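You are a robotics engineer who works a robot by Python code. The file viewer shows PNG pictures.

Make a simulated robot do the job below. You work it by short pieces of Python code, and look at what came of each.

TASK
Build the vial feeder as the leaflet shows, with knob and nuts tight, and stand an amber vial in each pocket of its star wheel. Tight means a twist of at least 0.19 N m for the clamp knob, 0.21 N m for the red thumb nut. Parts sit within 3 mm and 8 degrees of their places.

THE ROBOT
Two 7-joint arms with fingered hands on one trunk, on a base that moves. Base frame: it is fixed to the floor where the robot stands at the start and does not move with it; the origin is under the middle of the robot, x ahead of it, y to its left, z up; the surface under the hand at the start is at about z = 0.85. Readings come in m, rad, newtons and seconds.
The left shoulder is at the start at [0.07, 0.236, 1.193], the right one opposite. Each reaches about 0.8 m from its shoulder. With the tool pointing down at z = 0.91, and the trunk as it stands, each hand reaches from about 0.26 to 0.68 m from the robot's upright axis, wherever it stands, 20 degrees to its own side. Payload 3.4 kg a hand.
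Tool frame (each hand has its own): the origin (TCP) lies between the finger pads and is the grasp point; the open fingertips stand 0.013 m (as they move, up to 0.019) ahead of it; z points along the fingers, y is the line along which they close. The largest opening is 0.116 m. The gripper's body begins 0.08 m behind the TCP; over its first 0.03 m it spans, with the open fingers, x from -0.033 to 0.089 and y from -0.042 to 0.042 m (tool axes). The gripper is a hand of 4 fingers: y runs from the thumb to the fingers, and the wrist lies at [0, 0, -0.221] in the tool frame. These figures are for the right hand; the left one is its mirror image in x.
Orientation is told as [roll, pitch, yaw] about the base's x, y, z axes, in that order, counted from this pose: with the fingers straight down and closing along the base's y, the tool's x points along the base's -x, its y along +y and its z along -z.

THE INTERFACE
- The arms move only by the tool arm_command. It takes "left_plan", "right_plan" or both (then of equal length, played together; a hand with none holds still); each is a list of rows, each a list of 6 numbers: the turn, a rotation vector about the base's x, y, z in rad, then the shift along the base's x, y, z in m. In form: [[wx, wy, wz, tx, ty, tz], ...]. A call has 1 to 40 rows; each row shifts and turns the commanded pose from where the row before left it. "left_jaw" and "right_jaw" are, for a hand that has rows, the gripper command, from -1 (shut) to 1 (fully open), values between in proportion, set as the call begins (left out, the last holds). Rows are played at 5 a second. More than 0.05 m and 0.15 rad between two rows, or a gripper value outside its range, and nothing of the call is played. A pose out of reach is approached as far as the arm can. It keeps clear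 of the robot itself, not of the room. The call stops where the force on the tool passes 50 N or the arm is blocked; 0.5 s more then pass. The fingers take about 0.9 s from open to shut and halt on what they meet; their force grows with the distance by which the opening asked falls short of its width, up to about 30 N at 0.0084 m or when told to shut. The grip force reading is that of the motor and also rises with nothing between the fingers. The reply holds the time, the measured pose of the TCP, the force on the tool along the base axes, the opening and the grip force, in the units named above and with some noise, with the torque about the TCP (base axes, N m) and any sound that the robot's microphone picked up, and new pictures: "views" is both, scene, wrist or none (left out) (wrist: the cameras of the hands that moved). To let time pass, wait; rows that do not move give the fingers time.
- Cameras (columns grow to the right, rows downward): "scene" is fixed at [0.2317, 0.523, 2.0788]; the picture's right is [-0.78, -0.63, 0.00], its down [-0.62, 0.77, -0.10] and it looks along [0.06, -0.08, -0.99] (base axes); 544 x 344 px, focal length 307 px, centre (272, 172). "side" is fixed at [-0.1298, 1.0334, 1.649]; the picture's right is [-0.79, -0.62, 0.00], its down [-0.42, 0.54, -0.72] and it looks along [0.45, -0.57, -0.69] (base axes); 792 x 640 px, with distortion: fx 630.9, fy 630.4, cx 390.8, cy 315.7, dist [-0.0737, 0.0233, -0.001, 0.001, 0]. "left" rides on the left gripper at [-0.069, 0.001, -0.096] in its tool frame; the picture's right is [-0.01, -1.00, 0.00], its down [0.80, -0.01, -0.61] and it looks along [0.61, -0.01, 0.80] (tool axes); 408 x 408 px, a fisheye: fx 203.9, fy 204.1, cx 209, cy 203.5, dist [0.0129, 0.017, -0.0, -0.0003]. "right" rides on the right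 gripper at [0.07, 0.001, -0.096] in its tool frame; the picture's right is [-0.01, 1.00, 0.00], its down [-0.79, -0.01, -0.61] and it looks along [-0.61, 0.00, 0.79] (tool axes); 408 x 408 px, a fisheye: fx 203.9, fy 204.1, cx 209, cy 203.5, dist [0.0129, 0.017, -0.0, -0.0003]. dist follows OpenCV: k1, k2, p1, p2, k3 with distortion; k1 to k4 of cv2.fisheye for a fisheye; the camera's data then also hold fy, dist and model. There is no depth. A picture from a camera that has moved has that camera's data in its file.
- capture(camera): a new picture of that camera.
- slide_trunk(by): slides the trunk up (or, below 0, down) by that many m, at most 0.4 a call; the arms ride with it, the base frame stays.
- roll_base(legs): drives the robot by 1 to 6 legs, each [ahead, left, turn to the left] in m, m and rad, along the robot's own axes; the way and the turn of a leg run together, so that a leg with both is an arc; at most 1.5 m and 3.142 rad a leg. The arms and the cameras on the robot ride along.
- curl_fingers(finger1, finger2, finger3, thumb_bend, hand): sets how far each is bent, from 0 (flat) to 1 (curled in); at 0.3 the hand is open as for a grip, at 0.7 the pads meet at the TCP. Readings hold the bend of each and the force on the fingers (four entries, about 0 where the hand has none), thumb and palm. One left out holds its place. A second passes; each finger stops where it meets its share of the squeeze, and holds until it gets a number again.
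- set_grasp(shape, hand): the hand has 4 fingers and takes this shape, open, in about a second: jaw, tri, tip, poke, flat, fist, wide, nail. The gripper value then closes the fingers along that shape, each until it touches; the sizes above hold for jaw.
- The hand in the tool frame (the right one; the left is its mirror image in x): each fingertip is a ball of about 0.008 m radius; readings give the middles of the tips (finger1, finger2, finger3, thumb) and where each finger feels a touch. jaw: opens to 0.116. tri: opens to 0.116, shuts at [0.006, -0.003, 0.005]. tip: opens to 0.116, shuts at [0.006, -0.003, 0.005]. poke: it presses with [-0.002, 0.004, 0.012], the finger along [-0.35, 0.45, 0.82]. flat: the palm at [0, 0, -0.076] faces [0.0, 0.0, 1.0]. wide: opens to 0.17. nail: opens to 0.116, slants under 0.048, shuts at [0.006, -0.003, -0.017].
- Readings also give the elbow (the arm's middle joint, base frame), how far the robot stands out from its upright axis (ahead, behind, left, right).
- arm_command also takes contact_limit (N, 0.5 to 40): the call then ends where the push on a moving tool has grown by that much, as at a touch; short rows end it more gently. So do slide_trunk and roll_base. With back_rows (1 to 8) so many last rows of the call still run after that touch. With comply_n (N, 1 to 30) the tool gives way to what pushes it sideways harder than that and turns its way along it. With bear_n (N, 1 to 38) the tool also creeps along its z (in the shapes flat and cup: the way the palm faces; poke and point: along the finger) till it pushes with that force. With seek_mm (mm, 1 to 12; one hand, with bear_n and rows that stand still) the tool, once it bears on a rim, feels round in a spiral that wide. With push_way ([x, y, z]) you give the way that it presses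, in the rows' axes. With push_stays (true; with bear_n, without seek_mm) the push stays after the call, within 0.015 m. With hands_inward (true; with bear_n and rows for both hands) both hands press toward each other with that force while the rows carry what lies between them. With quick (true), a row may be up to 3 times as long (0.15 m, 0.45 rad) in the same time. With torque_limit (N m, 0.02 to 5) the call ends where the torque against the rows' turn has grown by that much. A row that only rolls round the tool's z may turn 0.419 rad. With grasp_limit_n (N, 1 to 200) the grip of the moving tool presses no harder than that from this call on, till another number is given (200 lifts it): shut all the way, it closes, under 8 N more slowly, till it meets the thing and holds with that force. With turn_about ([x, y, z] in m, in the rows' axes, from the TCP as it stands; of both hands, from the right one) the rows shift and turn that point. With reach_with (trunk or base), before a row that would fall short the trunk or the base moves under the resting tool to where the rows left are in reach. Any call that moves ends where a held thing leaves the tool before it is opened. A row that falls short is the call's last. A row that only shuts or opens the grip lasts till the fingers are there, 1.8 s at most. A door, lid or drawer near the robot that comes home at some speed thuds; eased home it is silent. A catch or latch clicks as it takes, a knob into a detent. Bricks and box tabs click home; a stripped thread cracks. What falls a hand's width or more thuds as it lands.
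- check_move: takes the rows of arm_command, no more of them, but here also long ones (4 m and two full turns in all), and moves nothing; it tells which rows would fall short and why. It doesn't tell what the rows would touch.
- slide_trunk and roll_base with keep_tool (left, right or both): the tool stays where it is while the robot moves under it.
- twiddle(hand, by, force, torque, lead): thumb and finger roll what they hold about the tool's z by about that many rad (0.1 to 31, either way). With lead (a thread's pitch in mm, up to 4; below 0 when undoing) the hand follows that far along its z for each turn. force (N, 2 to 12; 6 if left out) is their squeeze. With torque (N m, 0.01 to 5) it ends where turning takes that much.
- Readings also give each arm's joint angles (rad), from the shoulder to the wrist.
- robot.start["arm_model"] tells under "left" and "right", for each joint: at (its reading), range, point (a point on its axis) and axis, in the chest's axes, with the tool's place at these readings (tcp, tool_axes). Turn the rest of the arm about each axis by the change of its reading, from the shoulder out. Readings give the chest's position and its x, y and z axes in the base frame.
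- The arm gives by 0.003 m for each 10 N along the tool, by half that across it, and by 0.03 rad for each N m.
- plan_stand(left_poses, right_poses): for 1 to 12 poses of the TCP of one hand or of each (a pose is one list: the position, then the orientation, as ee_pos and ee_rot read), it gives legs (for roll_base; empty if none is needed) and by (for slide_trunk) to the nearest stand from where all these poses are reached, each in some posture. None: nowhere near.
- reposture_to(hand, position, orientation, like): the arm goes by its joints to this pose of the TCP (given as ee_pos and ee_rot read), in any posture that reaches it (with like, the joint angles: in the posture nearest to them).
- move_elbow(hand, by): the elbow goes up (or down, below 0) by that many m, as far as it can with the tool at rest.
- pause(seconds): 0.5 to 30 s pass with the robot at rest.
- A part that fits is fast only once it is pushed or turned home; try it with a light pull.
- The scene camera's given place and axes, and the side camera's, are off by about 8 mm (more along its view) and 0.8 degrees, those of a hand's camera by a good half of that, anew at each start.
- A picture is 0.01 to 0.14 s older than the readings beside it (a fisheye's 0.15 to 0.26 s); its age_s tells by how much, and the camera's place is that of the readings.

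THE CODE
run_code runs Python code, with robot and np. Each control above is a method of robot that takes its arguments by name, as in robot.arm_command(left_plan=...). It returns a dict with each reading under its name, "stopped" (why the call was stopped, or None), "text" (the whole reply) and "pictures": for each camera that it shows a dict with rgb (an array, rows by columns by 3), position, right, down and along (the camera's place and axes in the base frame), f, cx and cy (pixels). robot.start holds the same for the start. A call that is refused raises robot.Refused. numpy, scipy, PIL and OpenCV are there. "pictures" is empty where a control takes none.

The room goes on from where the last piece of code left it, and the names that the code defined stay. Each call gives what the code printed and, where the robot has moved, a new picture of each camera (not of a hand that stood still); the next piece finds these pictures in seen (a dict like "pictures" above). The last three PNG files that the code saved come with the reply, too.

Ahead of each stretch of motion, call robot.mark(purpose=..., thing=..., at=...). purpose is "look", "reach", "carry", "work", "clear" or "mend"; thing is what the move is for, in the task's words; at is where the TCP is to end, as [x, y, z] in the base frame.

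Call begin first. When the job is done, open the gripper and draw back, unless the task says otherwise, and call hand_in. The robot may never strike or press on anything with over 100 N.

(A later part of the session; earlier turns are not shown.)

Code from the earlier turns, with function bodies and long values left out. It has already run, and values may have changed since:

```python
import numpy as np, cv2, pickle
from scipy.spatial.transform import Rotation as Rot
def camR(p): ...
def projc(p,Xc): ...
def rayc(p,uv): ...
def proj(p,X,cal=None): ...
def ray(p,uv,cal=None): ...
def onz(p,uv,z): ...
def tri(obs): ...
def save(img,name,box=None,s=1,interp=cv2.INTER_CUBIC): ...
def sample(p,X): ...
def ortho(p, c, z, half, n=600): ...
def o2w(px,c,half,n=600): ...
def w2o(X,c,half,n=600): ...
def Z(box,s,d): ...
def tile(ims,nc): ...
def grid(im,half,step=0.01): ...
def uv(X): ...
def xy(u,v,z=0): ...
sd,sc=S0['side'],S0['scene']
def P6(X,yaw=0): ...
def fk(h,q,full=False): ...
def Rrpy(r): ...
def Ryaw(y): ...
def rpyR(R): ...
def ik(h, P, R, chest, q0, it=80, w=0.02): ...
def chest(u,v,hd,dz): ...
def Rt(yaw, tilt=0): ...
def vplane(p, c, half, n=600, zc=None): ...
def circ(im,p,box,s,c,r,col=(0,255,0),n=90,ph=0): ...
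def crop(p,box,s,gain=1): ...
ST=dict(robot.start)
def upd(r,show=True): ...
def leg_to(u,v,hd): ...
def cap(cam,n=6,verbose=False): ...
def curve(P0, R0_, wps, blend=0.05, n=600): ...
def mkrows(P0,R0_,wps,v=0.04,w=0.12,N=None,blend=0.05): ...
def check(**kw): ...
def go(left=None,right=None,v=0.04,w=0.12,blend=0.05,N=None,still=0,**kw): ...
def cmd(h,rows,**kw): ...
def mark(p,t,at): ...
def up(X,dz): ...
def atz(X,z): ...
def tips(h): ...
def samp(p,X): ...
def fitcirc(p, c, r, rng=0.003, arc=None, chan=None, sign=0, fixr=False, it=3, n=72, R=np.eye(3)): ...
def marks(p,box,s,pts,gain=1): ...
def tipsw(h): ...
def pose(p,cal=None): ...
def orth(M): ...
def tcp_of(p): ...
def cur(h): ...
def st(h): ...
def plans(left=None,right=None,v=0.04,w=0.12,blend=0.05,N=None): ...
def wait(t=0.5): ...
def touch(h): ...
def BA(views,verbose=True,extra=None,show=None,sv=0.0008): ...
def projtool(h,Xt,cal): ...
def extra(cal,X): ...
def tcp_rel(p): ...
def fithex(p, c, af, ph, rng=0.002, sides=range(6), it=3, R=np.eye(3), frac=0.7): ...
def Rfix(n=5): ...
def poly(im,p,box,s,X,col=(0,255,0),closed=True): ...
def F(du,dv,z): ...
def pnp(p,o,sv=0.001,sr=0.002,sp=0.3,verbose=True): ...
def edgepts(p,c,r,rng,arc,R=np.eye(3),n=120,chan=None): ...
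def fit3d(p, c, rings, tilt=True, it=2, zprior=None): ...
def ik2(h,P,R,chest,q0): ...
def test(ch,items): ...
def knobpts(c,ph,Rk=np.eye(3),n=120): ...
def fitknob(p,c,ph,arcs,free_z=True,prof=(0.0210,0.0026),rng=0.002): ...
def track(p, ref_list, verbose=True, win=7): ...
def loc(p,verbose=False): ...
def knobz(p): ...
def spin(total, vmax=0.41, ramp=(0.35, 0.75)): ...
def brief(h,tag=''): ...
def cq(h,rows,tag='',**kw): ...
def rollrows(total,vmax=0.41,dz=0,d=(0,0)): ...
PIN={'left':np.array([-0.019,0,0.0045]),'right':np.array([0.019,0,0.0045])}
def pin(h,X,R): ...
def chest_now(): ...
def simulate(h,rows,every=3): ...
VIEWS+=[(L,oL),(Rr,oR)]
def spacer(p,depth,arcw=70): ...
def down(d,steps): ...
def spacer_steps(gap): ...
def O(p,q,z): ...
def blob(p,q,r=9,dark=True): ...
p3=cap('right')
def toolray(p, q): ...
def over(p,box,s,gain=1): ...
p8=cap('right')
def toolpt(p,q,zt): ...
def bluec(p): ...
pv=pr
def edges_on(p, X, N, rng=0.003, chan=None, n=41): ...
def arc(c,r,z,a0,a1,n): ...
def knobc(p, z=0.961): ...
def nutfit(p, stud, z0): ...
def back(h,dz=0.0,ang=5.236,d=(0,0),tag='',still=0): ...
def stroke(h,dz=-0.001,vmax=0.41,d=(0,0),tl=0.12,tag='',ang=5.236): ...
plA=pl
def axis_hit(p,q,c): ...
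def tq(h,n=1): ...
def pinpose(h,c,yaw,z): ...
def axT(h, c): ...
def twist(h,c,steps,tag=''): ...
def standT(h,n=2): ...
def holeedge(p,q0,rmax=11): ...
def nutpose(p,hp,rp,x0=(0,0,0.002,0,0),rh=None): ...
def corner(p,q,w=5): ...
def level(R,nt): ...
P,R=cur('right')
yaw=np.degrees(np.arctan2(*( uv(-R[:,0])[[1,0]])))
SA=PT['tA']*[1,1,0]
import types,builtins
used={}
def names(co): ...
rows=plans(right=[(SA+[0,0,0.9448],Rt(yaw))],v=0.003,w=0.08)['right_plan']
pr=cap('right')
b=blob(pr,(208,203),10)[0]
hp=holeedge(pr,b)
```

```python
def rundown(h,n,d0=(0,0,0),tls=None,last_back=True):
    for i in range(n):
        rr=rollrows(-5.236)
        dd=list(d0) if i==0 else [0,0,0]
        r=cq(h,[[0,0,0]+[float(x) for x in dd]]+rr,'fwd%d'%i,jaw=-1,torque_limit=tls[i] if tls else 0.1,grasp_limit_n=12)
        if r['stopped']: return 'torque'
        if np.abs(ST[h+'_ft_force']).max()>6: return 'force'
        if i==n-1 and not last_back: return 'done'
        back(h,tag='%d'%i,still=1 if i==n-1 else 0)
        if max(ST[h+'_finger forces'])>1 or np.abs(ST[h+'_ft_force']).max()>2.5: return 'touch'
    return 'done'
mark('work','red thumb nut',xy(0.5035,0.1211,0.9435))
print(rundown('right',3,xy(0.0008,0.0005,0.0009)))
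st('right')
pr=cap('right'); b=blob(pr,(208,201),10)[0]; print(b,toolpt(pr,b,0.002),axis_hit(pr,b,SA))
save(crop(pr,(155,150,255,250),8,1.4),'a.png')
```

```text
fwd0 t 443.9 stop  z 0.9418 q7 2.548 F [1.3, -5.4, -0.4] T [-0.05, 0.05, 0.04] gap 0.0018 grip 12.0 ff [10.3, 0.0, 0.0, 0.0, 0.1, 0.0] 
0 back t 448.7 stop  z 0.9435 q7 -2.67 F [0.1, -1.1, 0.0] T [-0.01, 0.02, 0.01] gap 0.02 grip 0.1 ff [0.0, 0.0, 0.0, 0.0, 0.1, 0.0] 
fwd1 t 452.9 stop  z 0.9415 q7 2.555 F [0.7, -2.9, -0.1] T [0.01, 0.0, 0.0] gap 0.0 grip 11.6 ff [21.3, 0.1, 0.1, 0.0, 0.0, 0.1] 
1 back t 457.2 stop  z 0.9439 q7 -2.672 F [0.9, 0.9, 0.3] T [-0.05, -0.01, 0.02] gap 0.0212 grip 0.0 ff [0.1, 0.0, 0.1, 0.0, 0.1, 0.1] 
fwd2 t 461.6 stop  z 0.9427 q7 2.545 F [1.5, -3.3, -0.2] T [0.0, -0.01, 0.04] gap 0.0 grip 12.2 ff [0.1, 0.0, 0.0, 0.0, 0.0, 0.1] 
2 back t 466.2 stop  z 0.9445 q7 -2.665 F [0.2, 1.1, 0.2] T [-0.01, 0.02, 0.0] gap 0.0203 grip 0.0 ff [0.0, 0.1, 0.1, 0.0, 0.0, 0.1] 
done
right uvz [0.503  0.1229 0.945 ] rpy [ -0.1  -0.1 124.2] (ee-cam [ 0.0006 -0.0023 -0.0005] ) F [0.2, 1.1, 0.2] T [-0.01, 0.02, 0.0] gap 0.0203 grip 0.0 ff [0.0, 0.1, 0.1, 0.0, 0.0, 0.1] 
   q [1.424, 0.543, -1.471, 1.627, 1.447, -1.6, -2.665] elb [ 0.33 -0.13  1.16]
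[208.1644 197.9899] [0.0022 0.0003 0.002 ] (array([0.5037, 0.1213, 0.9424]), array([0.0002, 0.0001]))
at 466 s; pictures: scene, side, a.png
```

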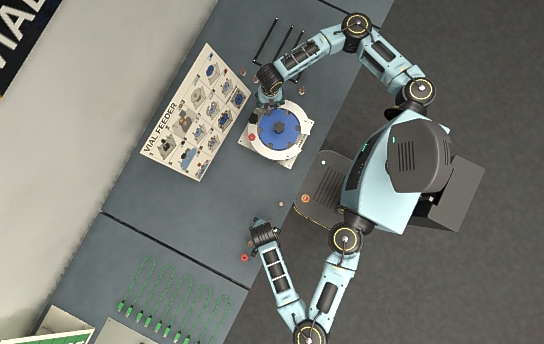

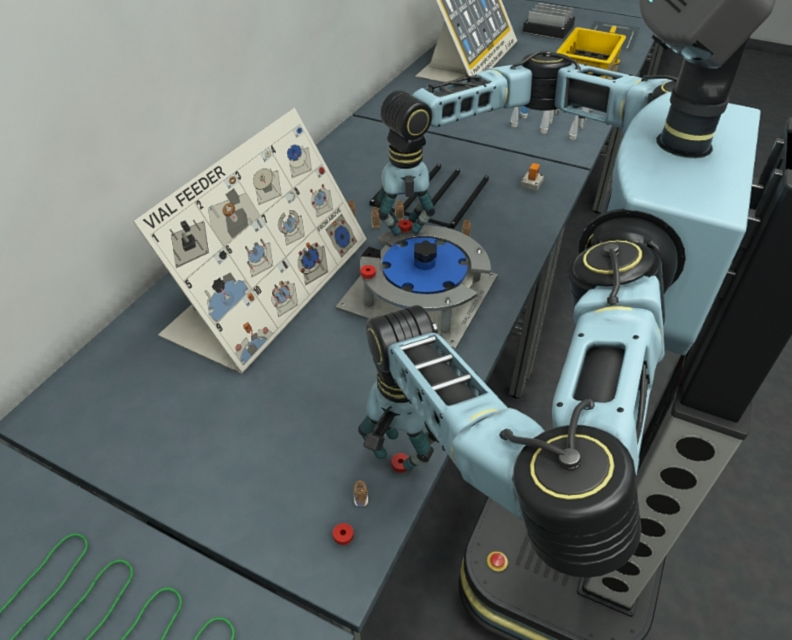

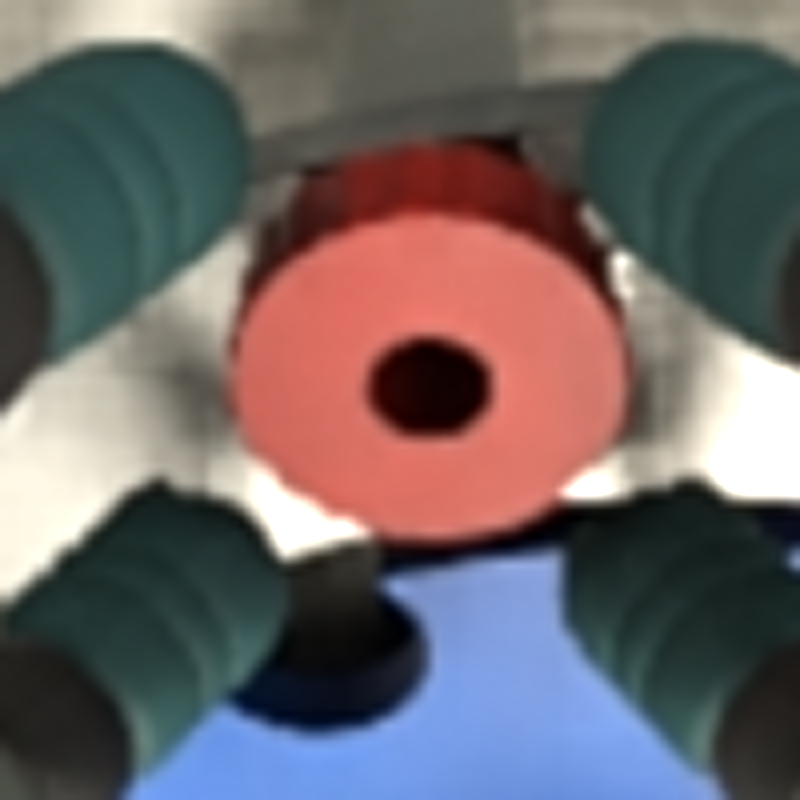

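```python
res=rundown('right',2,xy(0.0004,-0.0010,-0.0007),tls=[0.08,0.07],last_back=False); print(res)
st('right'); print(tips('right'))
pr=cap('right'); save(crop(pr,(155,150,255,250),8,1.4),'a.png')
```

```text
fwd0 t 469.9 stop  z 0.9417 q7 2.543 F [-2.1, -2.0, -0.1] T [-0.06, -0.03, 0.01] gap 0.0 grip 11.7 ff [11.4, 0.0, 0.0, 0.1, 6.0, 0.0] 
0 back t 474.3 stop  z 0.9439 q7 -2.665 F [0.7, 0.9, 0.1] T [0.01, -0.02, -0.04] gap 0.0197 grip 0.0 ff [0.1, 0.1, 0.1, 0.1, 0.0, 0.0] 
fwd1 t 478.4 stop stopped in row 16 (right hand): the torque grew by the amount asked; t z 0.944 q7 2.208 F [1.3, -3.5, 1.4] T [-0.06, -0.03, -0.1] gap 0.0001 grip 11.4 ff [0.0, 0.0, 0.0, 0.0, 0.1, 0.0] 
   {'stopped in row 16 (right hand)': 'the torque grew by the amount asked; the commanded pose is now the measured one'}
torque
right uvz [0.5045 0.1201 0.945 ] rpy [   0.2   -0.6 -156.7] (ee-cam [-0.0012 -0.0009 -0.001 ] ) F [1.3, -3.5, 1.4] T [-0.06, -0.03, -0.1] gap 0.0001 grip 11.4 ff [0.0, 0.0, 0.0, 0.0, 0.1, 0.0] 
   q [1.271, 0.511, -1.279, 1.618, 1.314, -1.731, 2.208] elb [ 0.33 -0.13  1.13]
[[ 0.0191  0.0007  0.0014]
 [-0.0192  0.0054  0.0048]
 [-0.0196 -0.0039  0.003 ]
 [ 0.0188 -0.0057  0.0042]]
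at 478 s; pictures: scene, right, side, a.png
```

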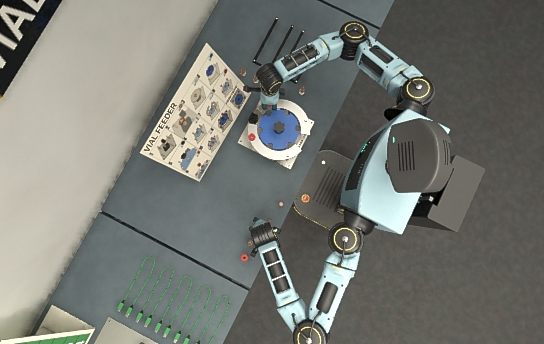

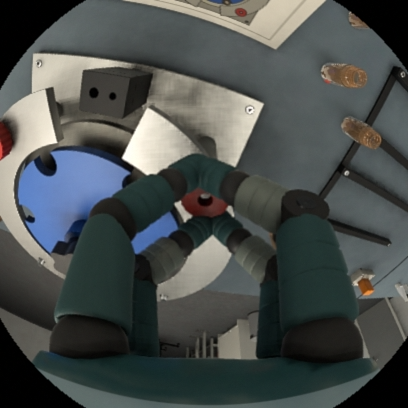

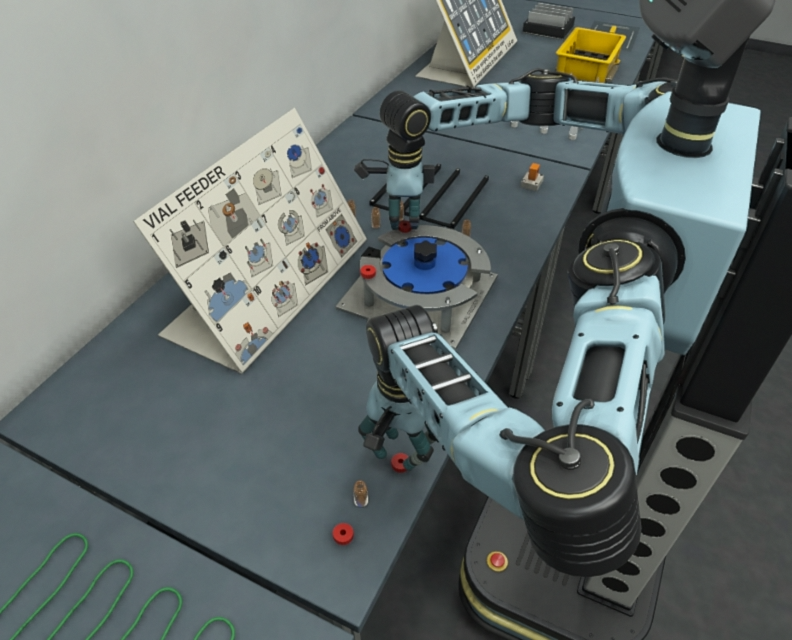

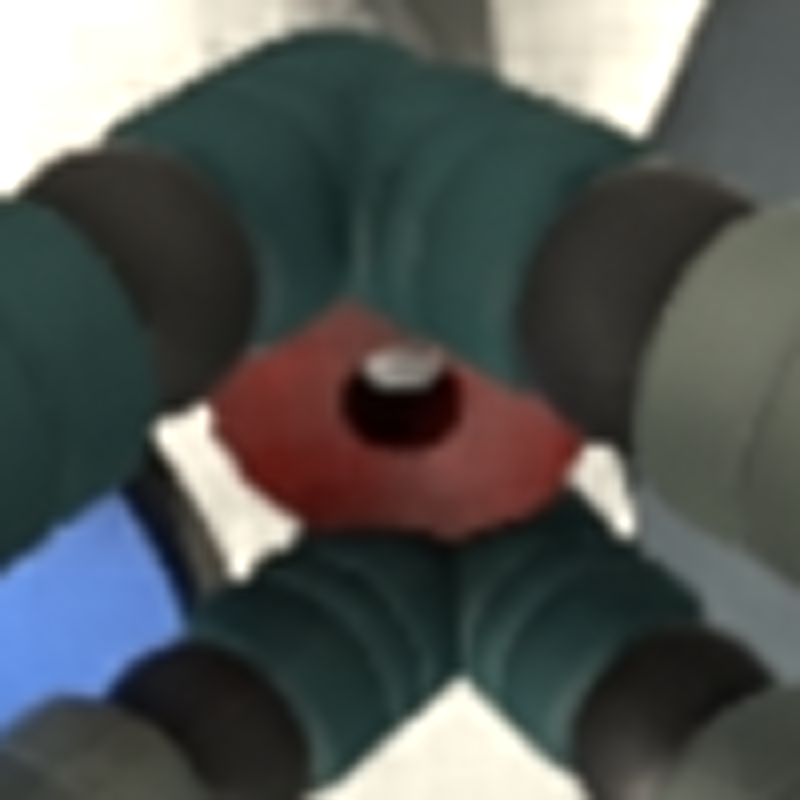

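```python
def yawof(h):
    P,R=cur(h); return np.degrees(np.arctan2(*(uv(-R[:,0])[[1,0]])))
def topinch(h,S,yaw_t,z=0.9432,dy=None):
    y0=yawof(h); dy=(yaw_t-y0)%360 if dy is None else dy
    P,R=cur(h); Pm=0.5*(P+np.array(ST[h+'_ee_pos']))
    X,Rn=pinpose(h,S,yaw_t,z)
    rr=np.array(rollrows(np.radians(dy)))
    Ra=Rot.from_rotvec([0,0,np.radians(dy)]).as_matrix()@R; w=Rot.from_matrix(Rn@Ra.T).as_rotvec()
    dX=X-Pm
    tail=[list(w*f)+list(dX*f) for f in (0.2,0.35,0.3,0.15)]
    r=cq(h,[[0]*6]+rr.tolist()+tail+[[0]*6]*2,jaw=-0.32); st(h)
    p=cap(h); b=blob(p,proj(p,S+[0,0,0.9405])[0],10)[0]; tp=toolpt(p,b,cur(h)[0][2]-0.9405); print(b,tp,axis_hit(p,b,S))
    return p,tp
mark('work','red thumb nut',pinpose('right',SA,-5,0.9432)[0])
pr,tp=topinch('right',SA,-5)
save(crop(pr,(140,120,280,240),7,1.4),'a.png')
```

```text
t 482.3 stop  z 0.9406 q7 -0.489 F [1.1, -0.6, 0.5] T [-0.04, 0.0, 0.01] gap 0.0398 grip 0.0 ff [0.0, 0.0, 0.0, 0.0, 0.0, 0.0] 
right uvz [0.5231 0.1199 0.9415] rpy [ 0.   0.3 -4.4] (ee-cam [-0.0006  0.0003 -0.0009] ) F [1.1, -0.6, 0.5] T [-0.04, 0.0, 0.01] gap 0.0398 grip 0.0 ff [0.0, 0.0, 0.0, 0.0, 0.0, 0.0] 
   q [1.388, 0.501, -1.419, 1.527, 1.412, -1.627, -0.489] elb [ 0.33 -0.12  1.15]
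[204.3288 172.583 ] [ 0.0185 -0.0014  0.001 ] (array([0.5034, 0.1201, 0.9428]), array([-0.0001, -0.0011]))
at 482 s; pictures: scene, right, side, a.png
```

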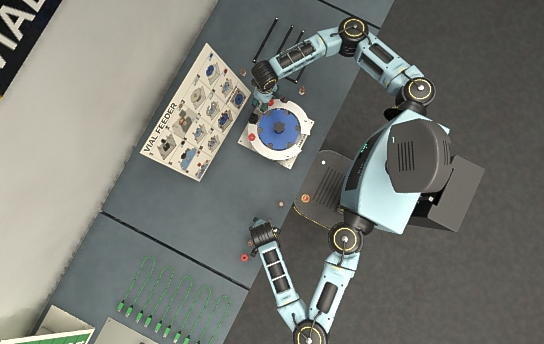

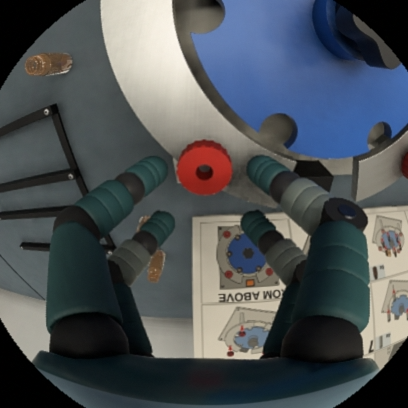

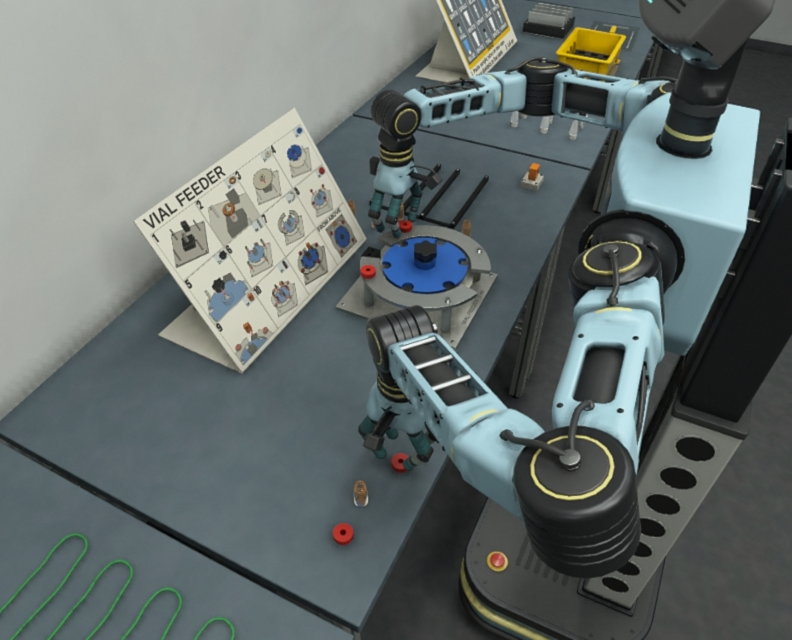

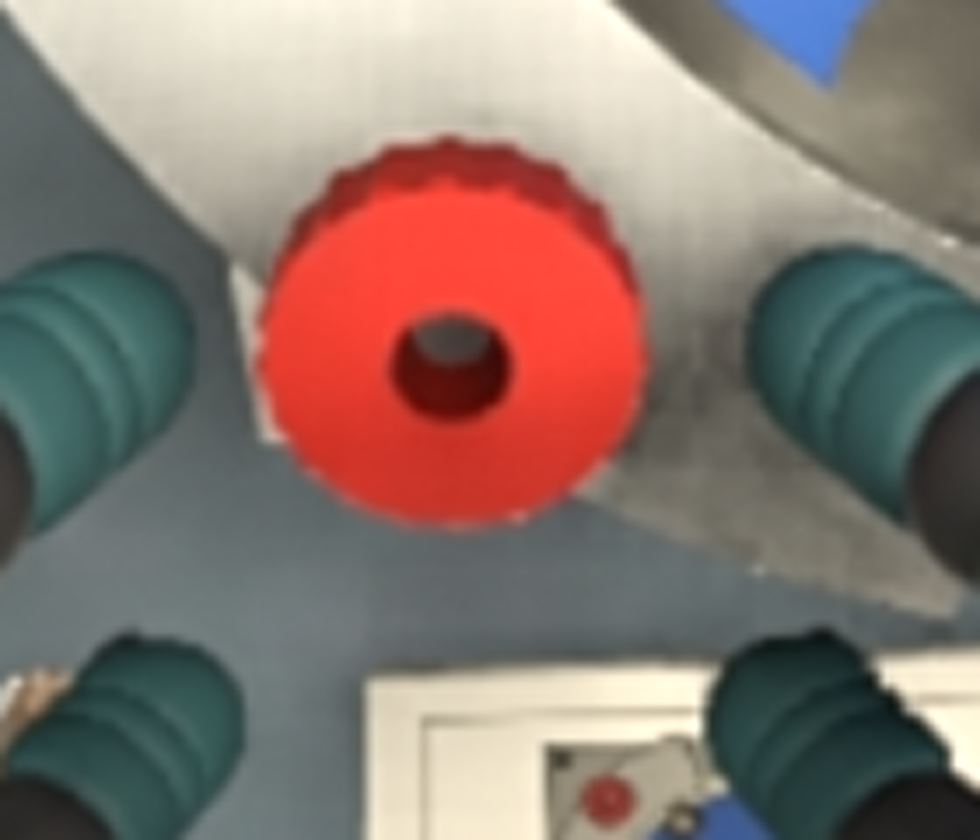

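```python
def tighten(h,tp,dz=0.0,first=(0.05,0.08,0.08,0.05),target=0.275,maxang=1.3):
    P,R=cur(h); d=R@((tp-PIN[h])*[1,1,0])
    cq(h,[[0,0,0,float(d[0]),float(d[1]),dz],[0]*6],jaw=-0.8,grasp_limit_n=22); print(ST[h+'_touch'])
    steps=list(first); tot=0; hist=[]
    while tot<maxang:
        r=twist(h,None,steps); tot+=sum(steps)
        P,R=cur(h); t_=axT(h,np.array(ST[h+'_ee_pos'])+R@(PIN[h]*[1,1,0])); hist.append((round(tot,2),t_))
        if t_>target-0.01 or r['stopped'] or abs(ST[h+'_joint angles'][6])>2.85: break
        need=np.clip((target+0.015-t_)/0.42,0.08,0.3); n=int(np.ceil(need/0.06)); steps=[need/n]*n
        if abs(ST[h+'_joint angles'][6])+need>2.95 and ST[h+'_joint angles'][6]*(1 if h=='right' else -1)>0: break
    print(hist); return hist
prB=pr
hist=tighten('right',tp,dz=0.0015)
print(standT('right',1))
pr=cap('right'); save(np.hstack([crop(prB,(140,120,280,240),6,1.4),crop(pr,(140,120,280,240),6,1.4)]),'a.png')
```

```text
t 483.9 stop  z 0.9421 q7 -0.49 F [0.6, 0.3, -2.3] T [0.06, -0.11, 0.02] gap 0.0217 grip 21.9 ff [20.9, 0.1, 0.0, 0.0, 20.6, 0.0] 
[[0.019, 0.0134, 0.0049], None, None, [0.0186, -0.0127, 0.0038]]
 t 485.4 stop  z 0.9422 q7 -0.23 F [3.4, 0.4, 0.7] T [0.03, -0.1, 0.1] gap 0.0212 grip 21.8 ff [20.6, 0.0, 0.1, 0.0, 19.2, 0.0] 
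   axis torque 0.098 mean F [3.15, 0.28, -0.23] tips [[0.0191, 0.0184, 0.0036], [0.018, -0.0174, 0.004]]
 t 487.8 stop  z 0.9427 q7 0.065 F [-0.2, 1.2, 0.0] T [-0.03, -0.03, 0.33] gap 0.0213 grip 21.8 ff [23.7, 0.1, 0.0, 0.0, 23.0, 0.1] 
   axis torque 0.35 mean F [-0.39, 1.11, 0.08] tips [[0.0191, 0.0184, 0.0036], [0.0168, -0.0174, 0.0042]]
[(0.26, np.float64(0.113)), (np.float64(0.56), np.float64(0.346))]
[np.float64(0.356)]
at 488 s; pictures: scene, right, side, a.png
```

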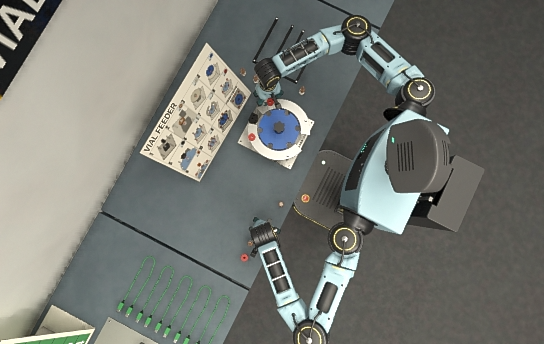

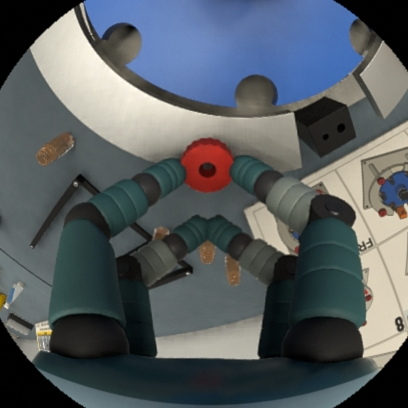

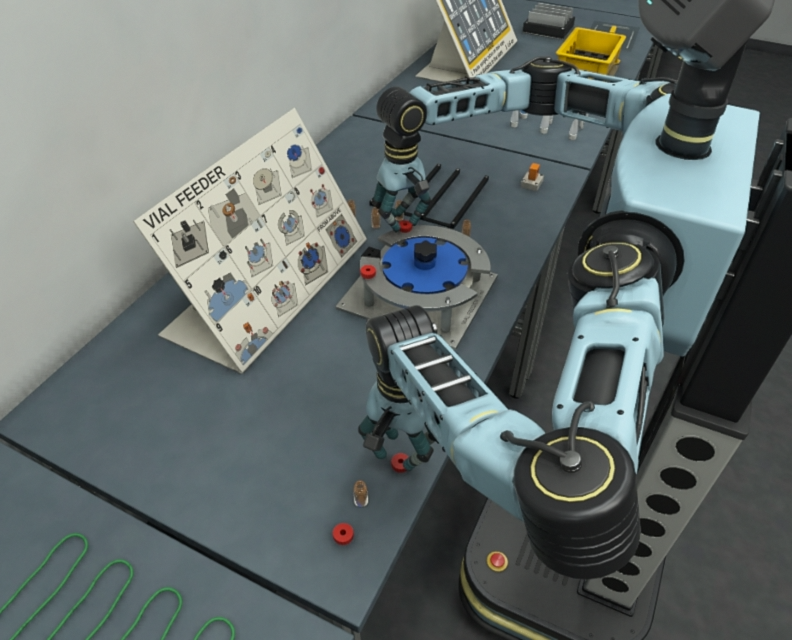

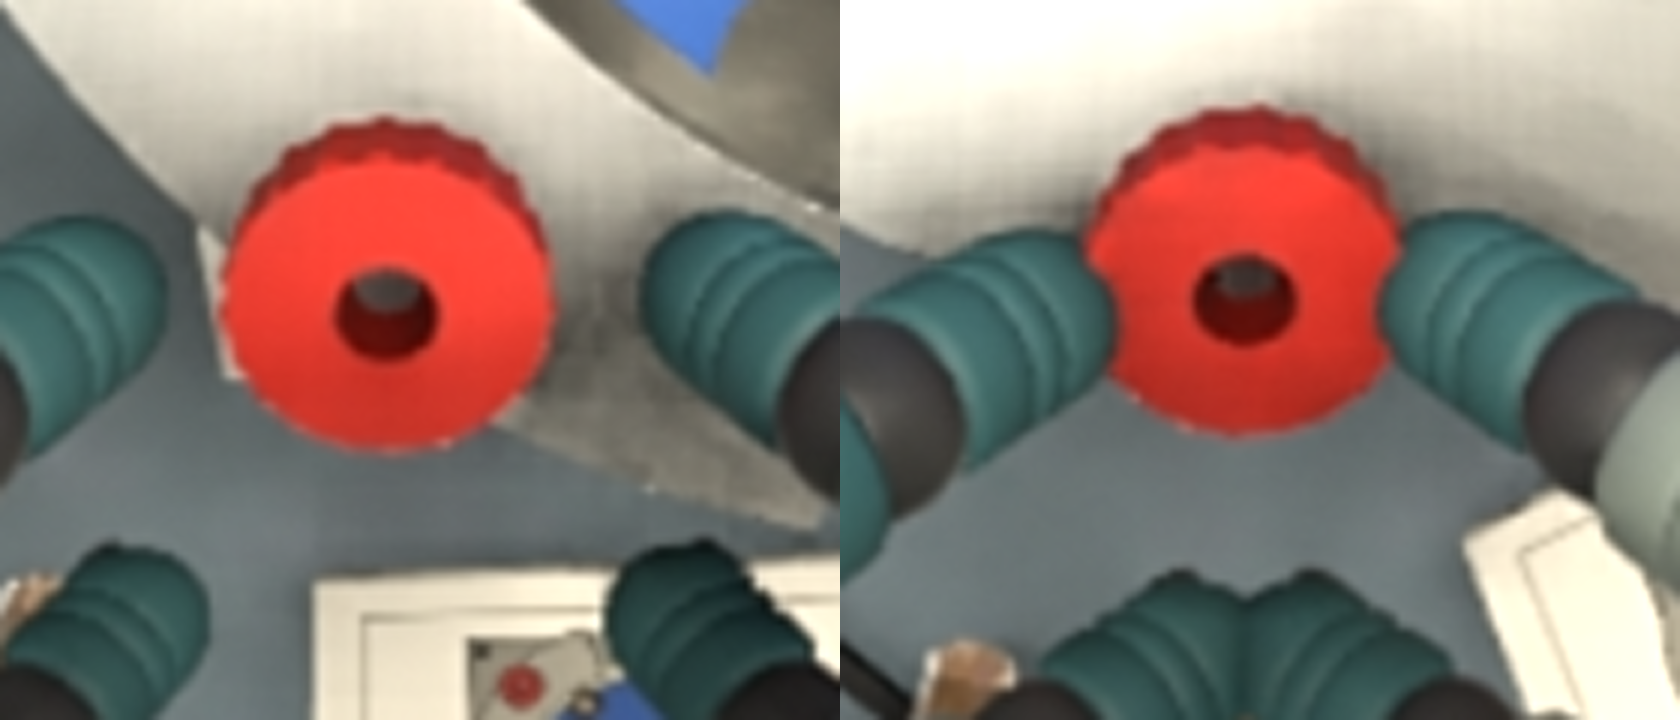

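```python
SX=xy(0.358,-0.278,0.885)
ims=[]
for nm,p in [('side',cap('side',12)),('scene',cap('scene',12)),('p3',p3),('prB',prB),('pr',pr),('pv',pv),('p8',p8)]+[(k,v) for k,v in VIEWS.items() if isinstance(v,dict) and v.get('cam')=='right']:
    try:
        q=proj(p,SX)[0]; h_,w_=p['rgb'].shape[:2]; dist=np.linalg.norm(SX-p['position'])
        if 15<q[0]<w_-15 and 15<q[1]<h_-15:
            r_=15 if dist>0.33 else 24; x0,y0=int(q[0])-r_,int(q[1])-r_
            if min(x0,y0)<0: continue
            im=cv2.resize(crop(p,(x0,y0,x0+2*r_,y0+2*r_),8,1.3),(360,360)); cv2.putText(im,str(nm)+' '+str(uv(p['position']).round(2)),(2,14),0,0.45,(0,255,0),1); ims.append(im)
    except Exception as e: print(nm,e)
print(len(ims))
while len(ims)%4: ims.append(np.zeros((360,360,3),np.uint8))
save(np.vstack([np.hstack(ims[i:i+4]) for i in range(0,min(len(ims),12),4)]),'a.png')
save(np.hstack([crop(plA,(315,215,385,285),10,1.0),cv2.resize(crop(sd,(215,305,285,375),10),(700,700))]),'b.png')
```

```text
Traceback (most recent call last):
  File "code147", line 3, in <module>
    for nm,p in [('side',cap('side',12)),('scene',cap('scene',12)),('p3',p3),('prB',prB),('pr',pr),('pv',pv),('p8',p8)]+[(k,v) for k,v in VIEWS.items() if isinstance(v,dict) and v.get('cam')=='right']:
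                                                                                                                                          ^^^^^^^^^^^
AttributeError: 'list' object has no attribute 'items'
at 488 s; pictures: none, as the robot has not moved
```

```python
SX=xy(0.358,-0.278,0.885)
ims=[]
cand=[('side',cap('side',12)),('scene',cap('scene',12))]+[(k,v) for k,v in list(globals().items()) if isinstance(v,dict) and v.get('cam')=='right' and 'rgb' in v]
seenpos=[]
for nm,p in cand:
    q=proj(p,SX)[0]; h_,w_=p['rgb'].shape[:2]; dist=np.linalg.norm(SX-p['position'])
    if any(np.linalg.norm(p['position']-s_)<0.02 for s_ in seenpos): continue
    r_=15 if dist>0.33 else 24; x0,y0=int(q[0])-r_,int(q[1])-r_
    if min(x0,y0)<0 or x0+2*r_>w_ or y0+2*r_>h_: continue
    im=cv2.resize(crop(p,(x0,y0,x0+2*r_,y0+2*r_),8,1.3),(360,360))
    if ((im[...,0].astype(int)-im[...,2])>80).mean()<0.01: continue
    seenpos.append(p['position'])
    cv2.putText(im,str(nm)+' '+str(uv(p['position']).round(2)),(2,14),0,0.45,(0,255,0),1); ims.append(im)
print(len(ims))
while len(ims)%4: ims.append(np.zeros((360,360,3),np.uint8))
save(np.vstack([np.hstack(ims[i:i+4]) for i in range(0,min(len(ims),12),4)]),'a.png')
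save(np.hstack([crop(plA,(315,215,385,285),10,1.0),cv2.resize(crop(sd,(215,305,285,375),10),(700,700))]),'b.png')
```

```text
4
at 488 s; pictures: a.png, b.png
```

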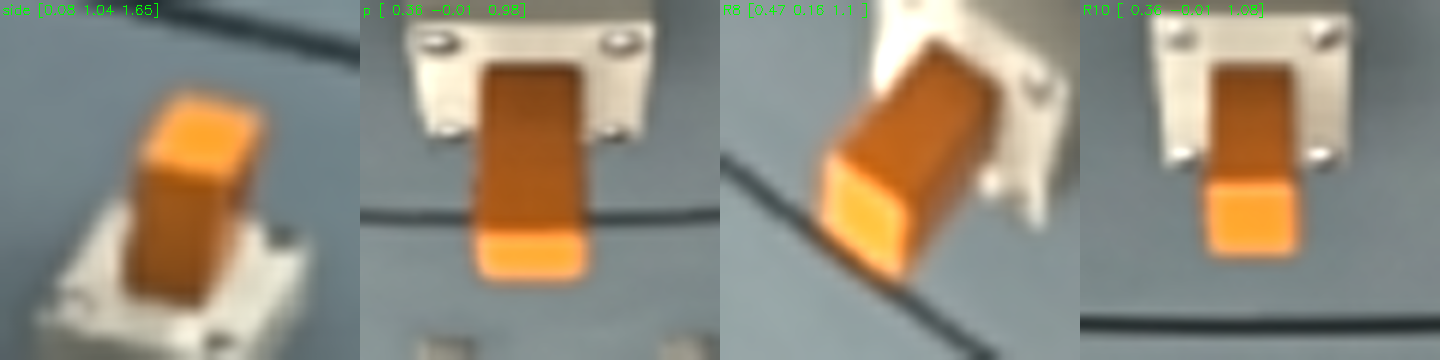

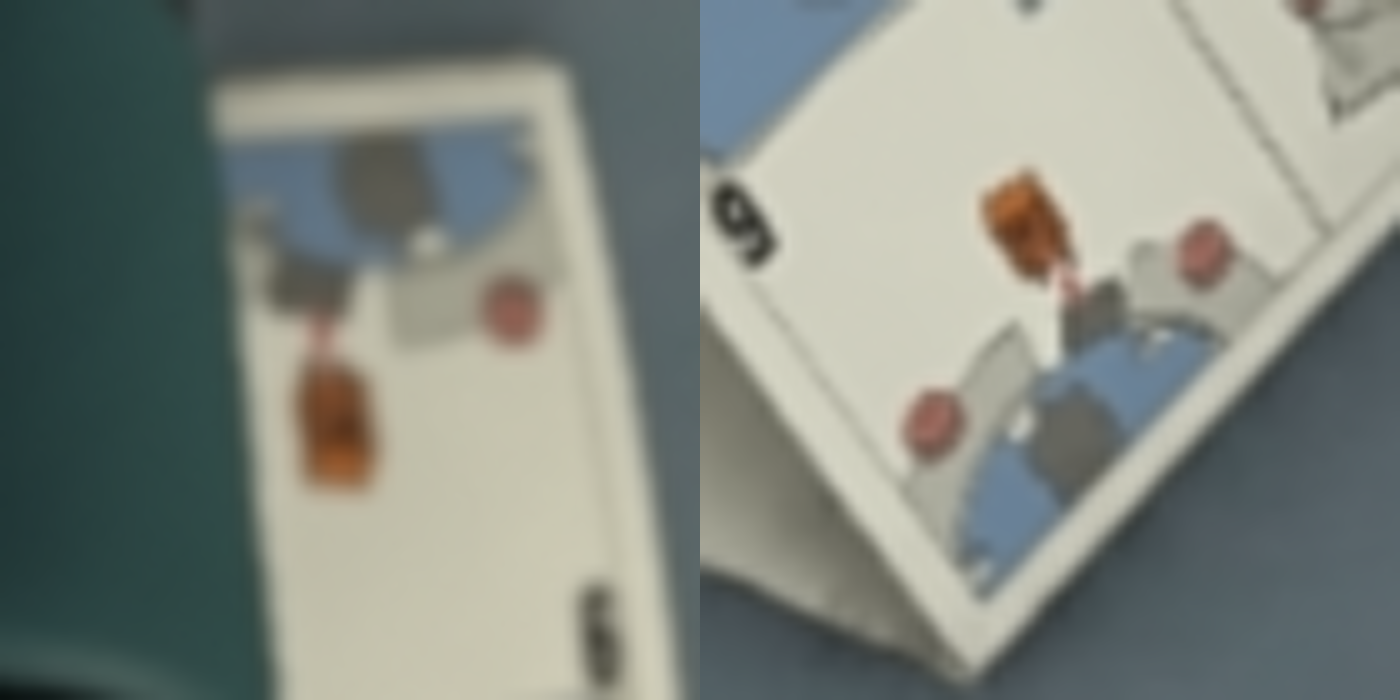

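```python
pl=cap('left'); b=blob(pl,(210,173),7)[0]; Pl,Rl=cur('left'); tp=toolpt(pl,b,0.9008-0.8644); print(b,tp,uv(Pl+Rl@tp))
tgt=Pl+Rl@(tp*[1,1,0])+[0,0,-0.0352]
P,R=cur('right')
WR=[(P+[0,0,0.035],R,0.015),(xy(0.46,-0.08,0.985),Rt(-20)),(xy(0.377,-0.278,0.97),Rt(0)),(xy(0.377,-0.278,0.93),Rt(0))]
WL=[(tgt+[0,0,0.02],Rt(90)),(tgt,Rt(90))]
pp=plans(left=WL,right=WR); z6=[[0.0]*6]
mark('reach','sensor',xy(0.377,-0.278,0.93))
r=robot.arm_command(left_plan=z6+list(pp['left_plan'])+z6*2,right_plan=z6+list(pp['right_plan'])+z6*2,right_jaw=-0.3,left_jaw=-0.55); upd(r); st('left'); st('right')
pl=cap('left'); pr=cap('right')
b=blob(pl,(210,199),9)[0]; print(b,toolpt(pl,b,0.001))
save(np.hstack([crop(pl,(0,0,408,408),2),crop(pr,(0,0,408,408),2)]),'a.png'); save(crop(pr,(160,100,260,200),9,1.2),'b.png')
```

```text
[209.4894 171.9808] [0.0007 0.0008 0.0364] [0.3034 0.561  0.8641]
t 493.8 stopped: None
left uvz [0.3039 0.5597 0.8653] rpy [ 0.3 -0.  90.2] (ee-cam [-0.0009 -0.0001 -0.0002] ) F [0.4, 0.0, -0.4] T [-0.01, 0.0, 0.0] gap 0.0263 grip 0.0 ff [0.0, 0.0, 0.0, 0.0, 0.0, 0.0] 
   q [1.166, 1.723, -1.621, 2.419, -1.878, 1.236, 0.756] elb [0.08 0.73 1.2 ]
right uvz [ 0.379  -0.2791  0.9316] rpy [-0.3  0.4 -0.7] (ee-cam [-0.0003 -0.0008  0.0008] ) F [0.0, 0.7, -0.7] T [0.02, -0.02, -0.01] gap 0.0393 grip 0.1 ff [0.0, 0.1, 0.1, 0.1, 0.0, 0.1] 
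   q [1.155, 1.705, -1.312, 1.834, 1.581, -1.415, -1.428] elb [ 0.08 -0.29  1.21]
[210.6513 196.4672] [-0.0016 -0.0001  0.001 ]
at 494 s; pictures: scene, right, left, side, a.png, b.png
```

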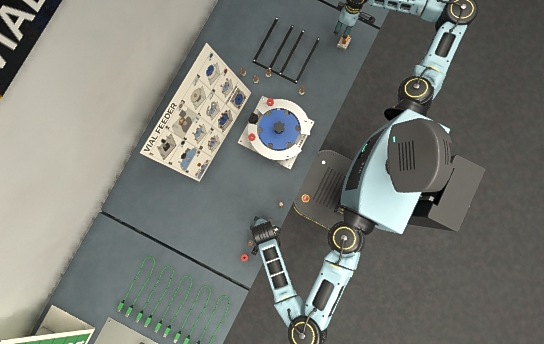

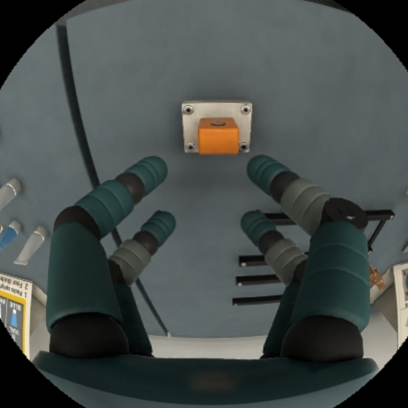

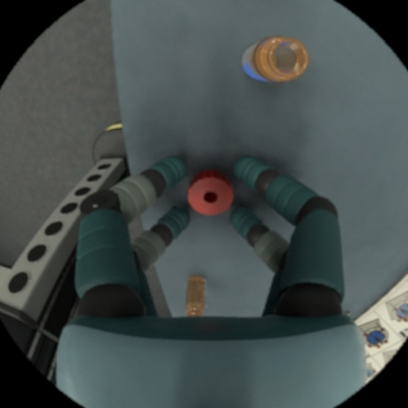

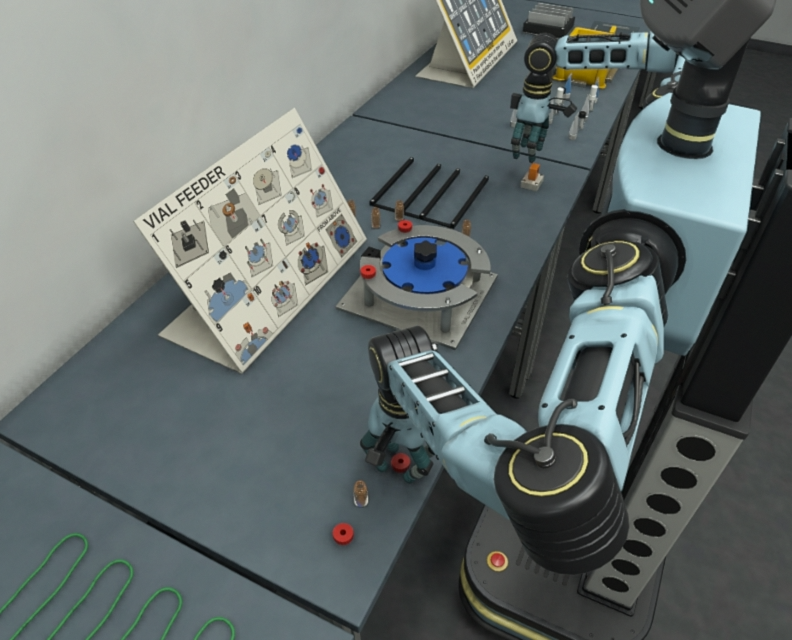

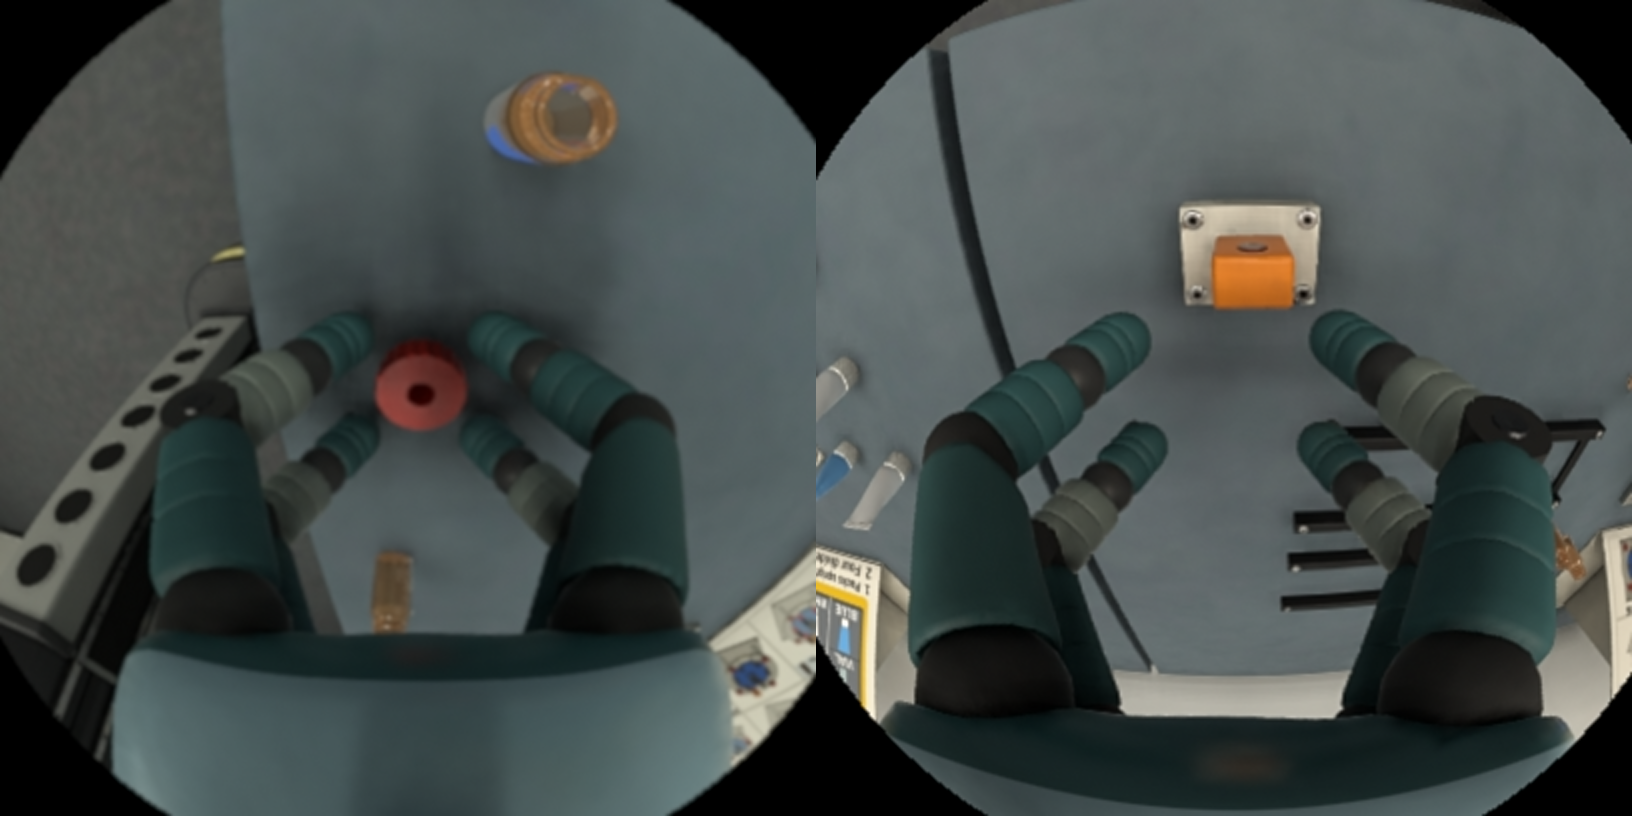

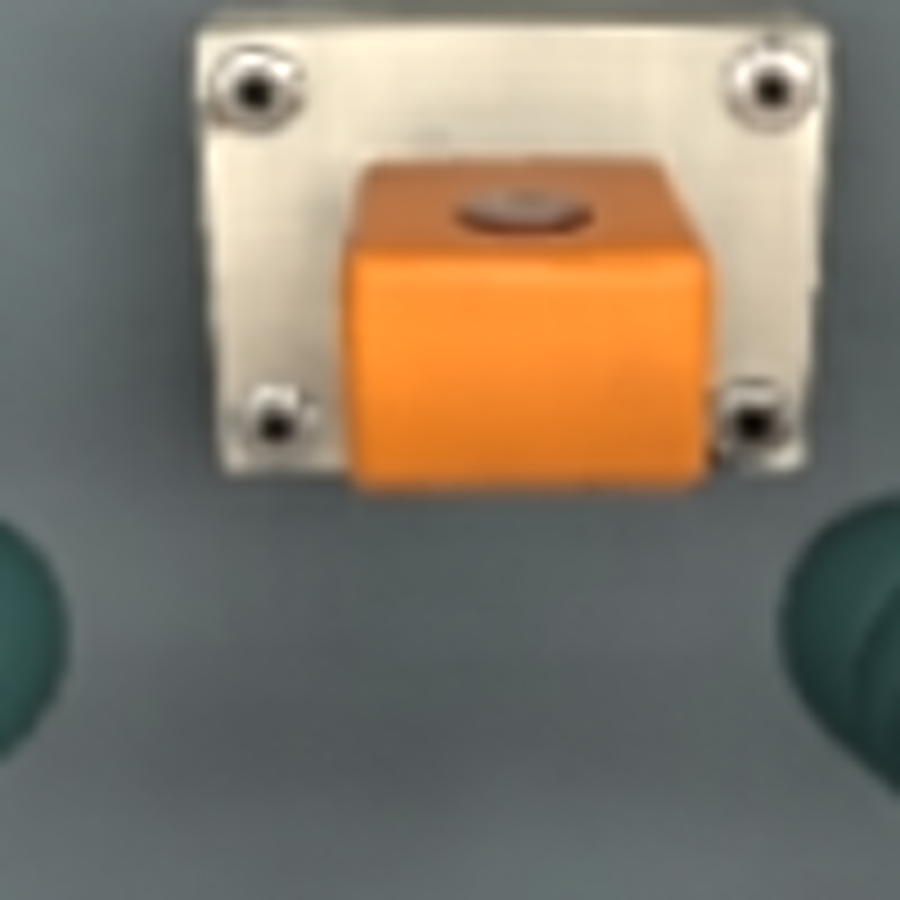

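```python
psens=pr; pv6b=pl
mark('reach','red thumb nut',cur('left')[0])
d=xy(0,0.0012)
r=cq('left',[[0,0,0,d[0],d[1],0],[0]*6],jaw=-0.97,grasp_limit_n=14); print(tips('left'),ST['left_touch'])
mark('carry','red thumb nut',xy(0.351,0.2745,0.946))
r=cq('left',[[0,0,0,0,0,z] for z in (0.004,0.008,0.008,0,0)]); print(tips('left'),ST['left_touch'])
pl=cap('left'); b=blob(pl,(210,199),9)[0]; print(b,toolpt(pl,b,0.001)); hp=holeedge(pl,b); c,n=nutpose(pl,hp,[],x0=(0,0,0.001,0,0))
save(crop(pl,(160,145,260,245),8,1.5),'a.png')
```

```text
t 494.8 stop  z 0.8647 q7 0.75 F [-0.3, -1.6, -0.3] T [-0.02, 0.02, -0.01] gap 0.0031 grip 0.1 ff [0.2, 0.1, 0.4, 0.1, 0.2, 0.0] 
[[-0.0183  0.0108  0.0059]
 [ 0.0196  0.0113  0.0037]
 [ 0.0197 -0.0095  0.005 ]
 [-0.0187 -0.0094  0.0049]] [[-0.0108, 0.006, 0.0053], None, [0.0122, -0.0064, 0.0049], None]
 t 496.0 stop  z 0.8847 q7 0.733 F [0.1, -0.2, 0.5] T [-0.02, -0.01, 0.03] gap 0.0002 grip 9.3 ff [0.0, 5.6, 5.1, 0.0, 0.0, 0.0] 
[[-0.0191  0.0049  0.0038]
 [ 0.0192  0.0041  0.0015]
 [ 0.0192 -0.002   0.0036]
 [-0.0201 -0.0014  0.0027]] [None, [0.0131, 0.0031, 0.0021], [0.0127, -0.0007, 0.0034], None]
[208.0808 198.5692] [-0.0001  0.0015  0.001 ]
top [-0.0003  0.0017  0.0001] tilt x,y deg [-3.4  3.8] rh 0.0039 bottom [0.0004 0.0008 0.0125] rms 0.93
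at 496 s; pictures: scene, left, side, a.png
```

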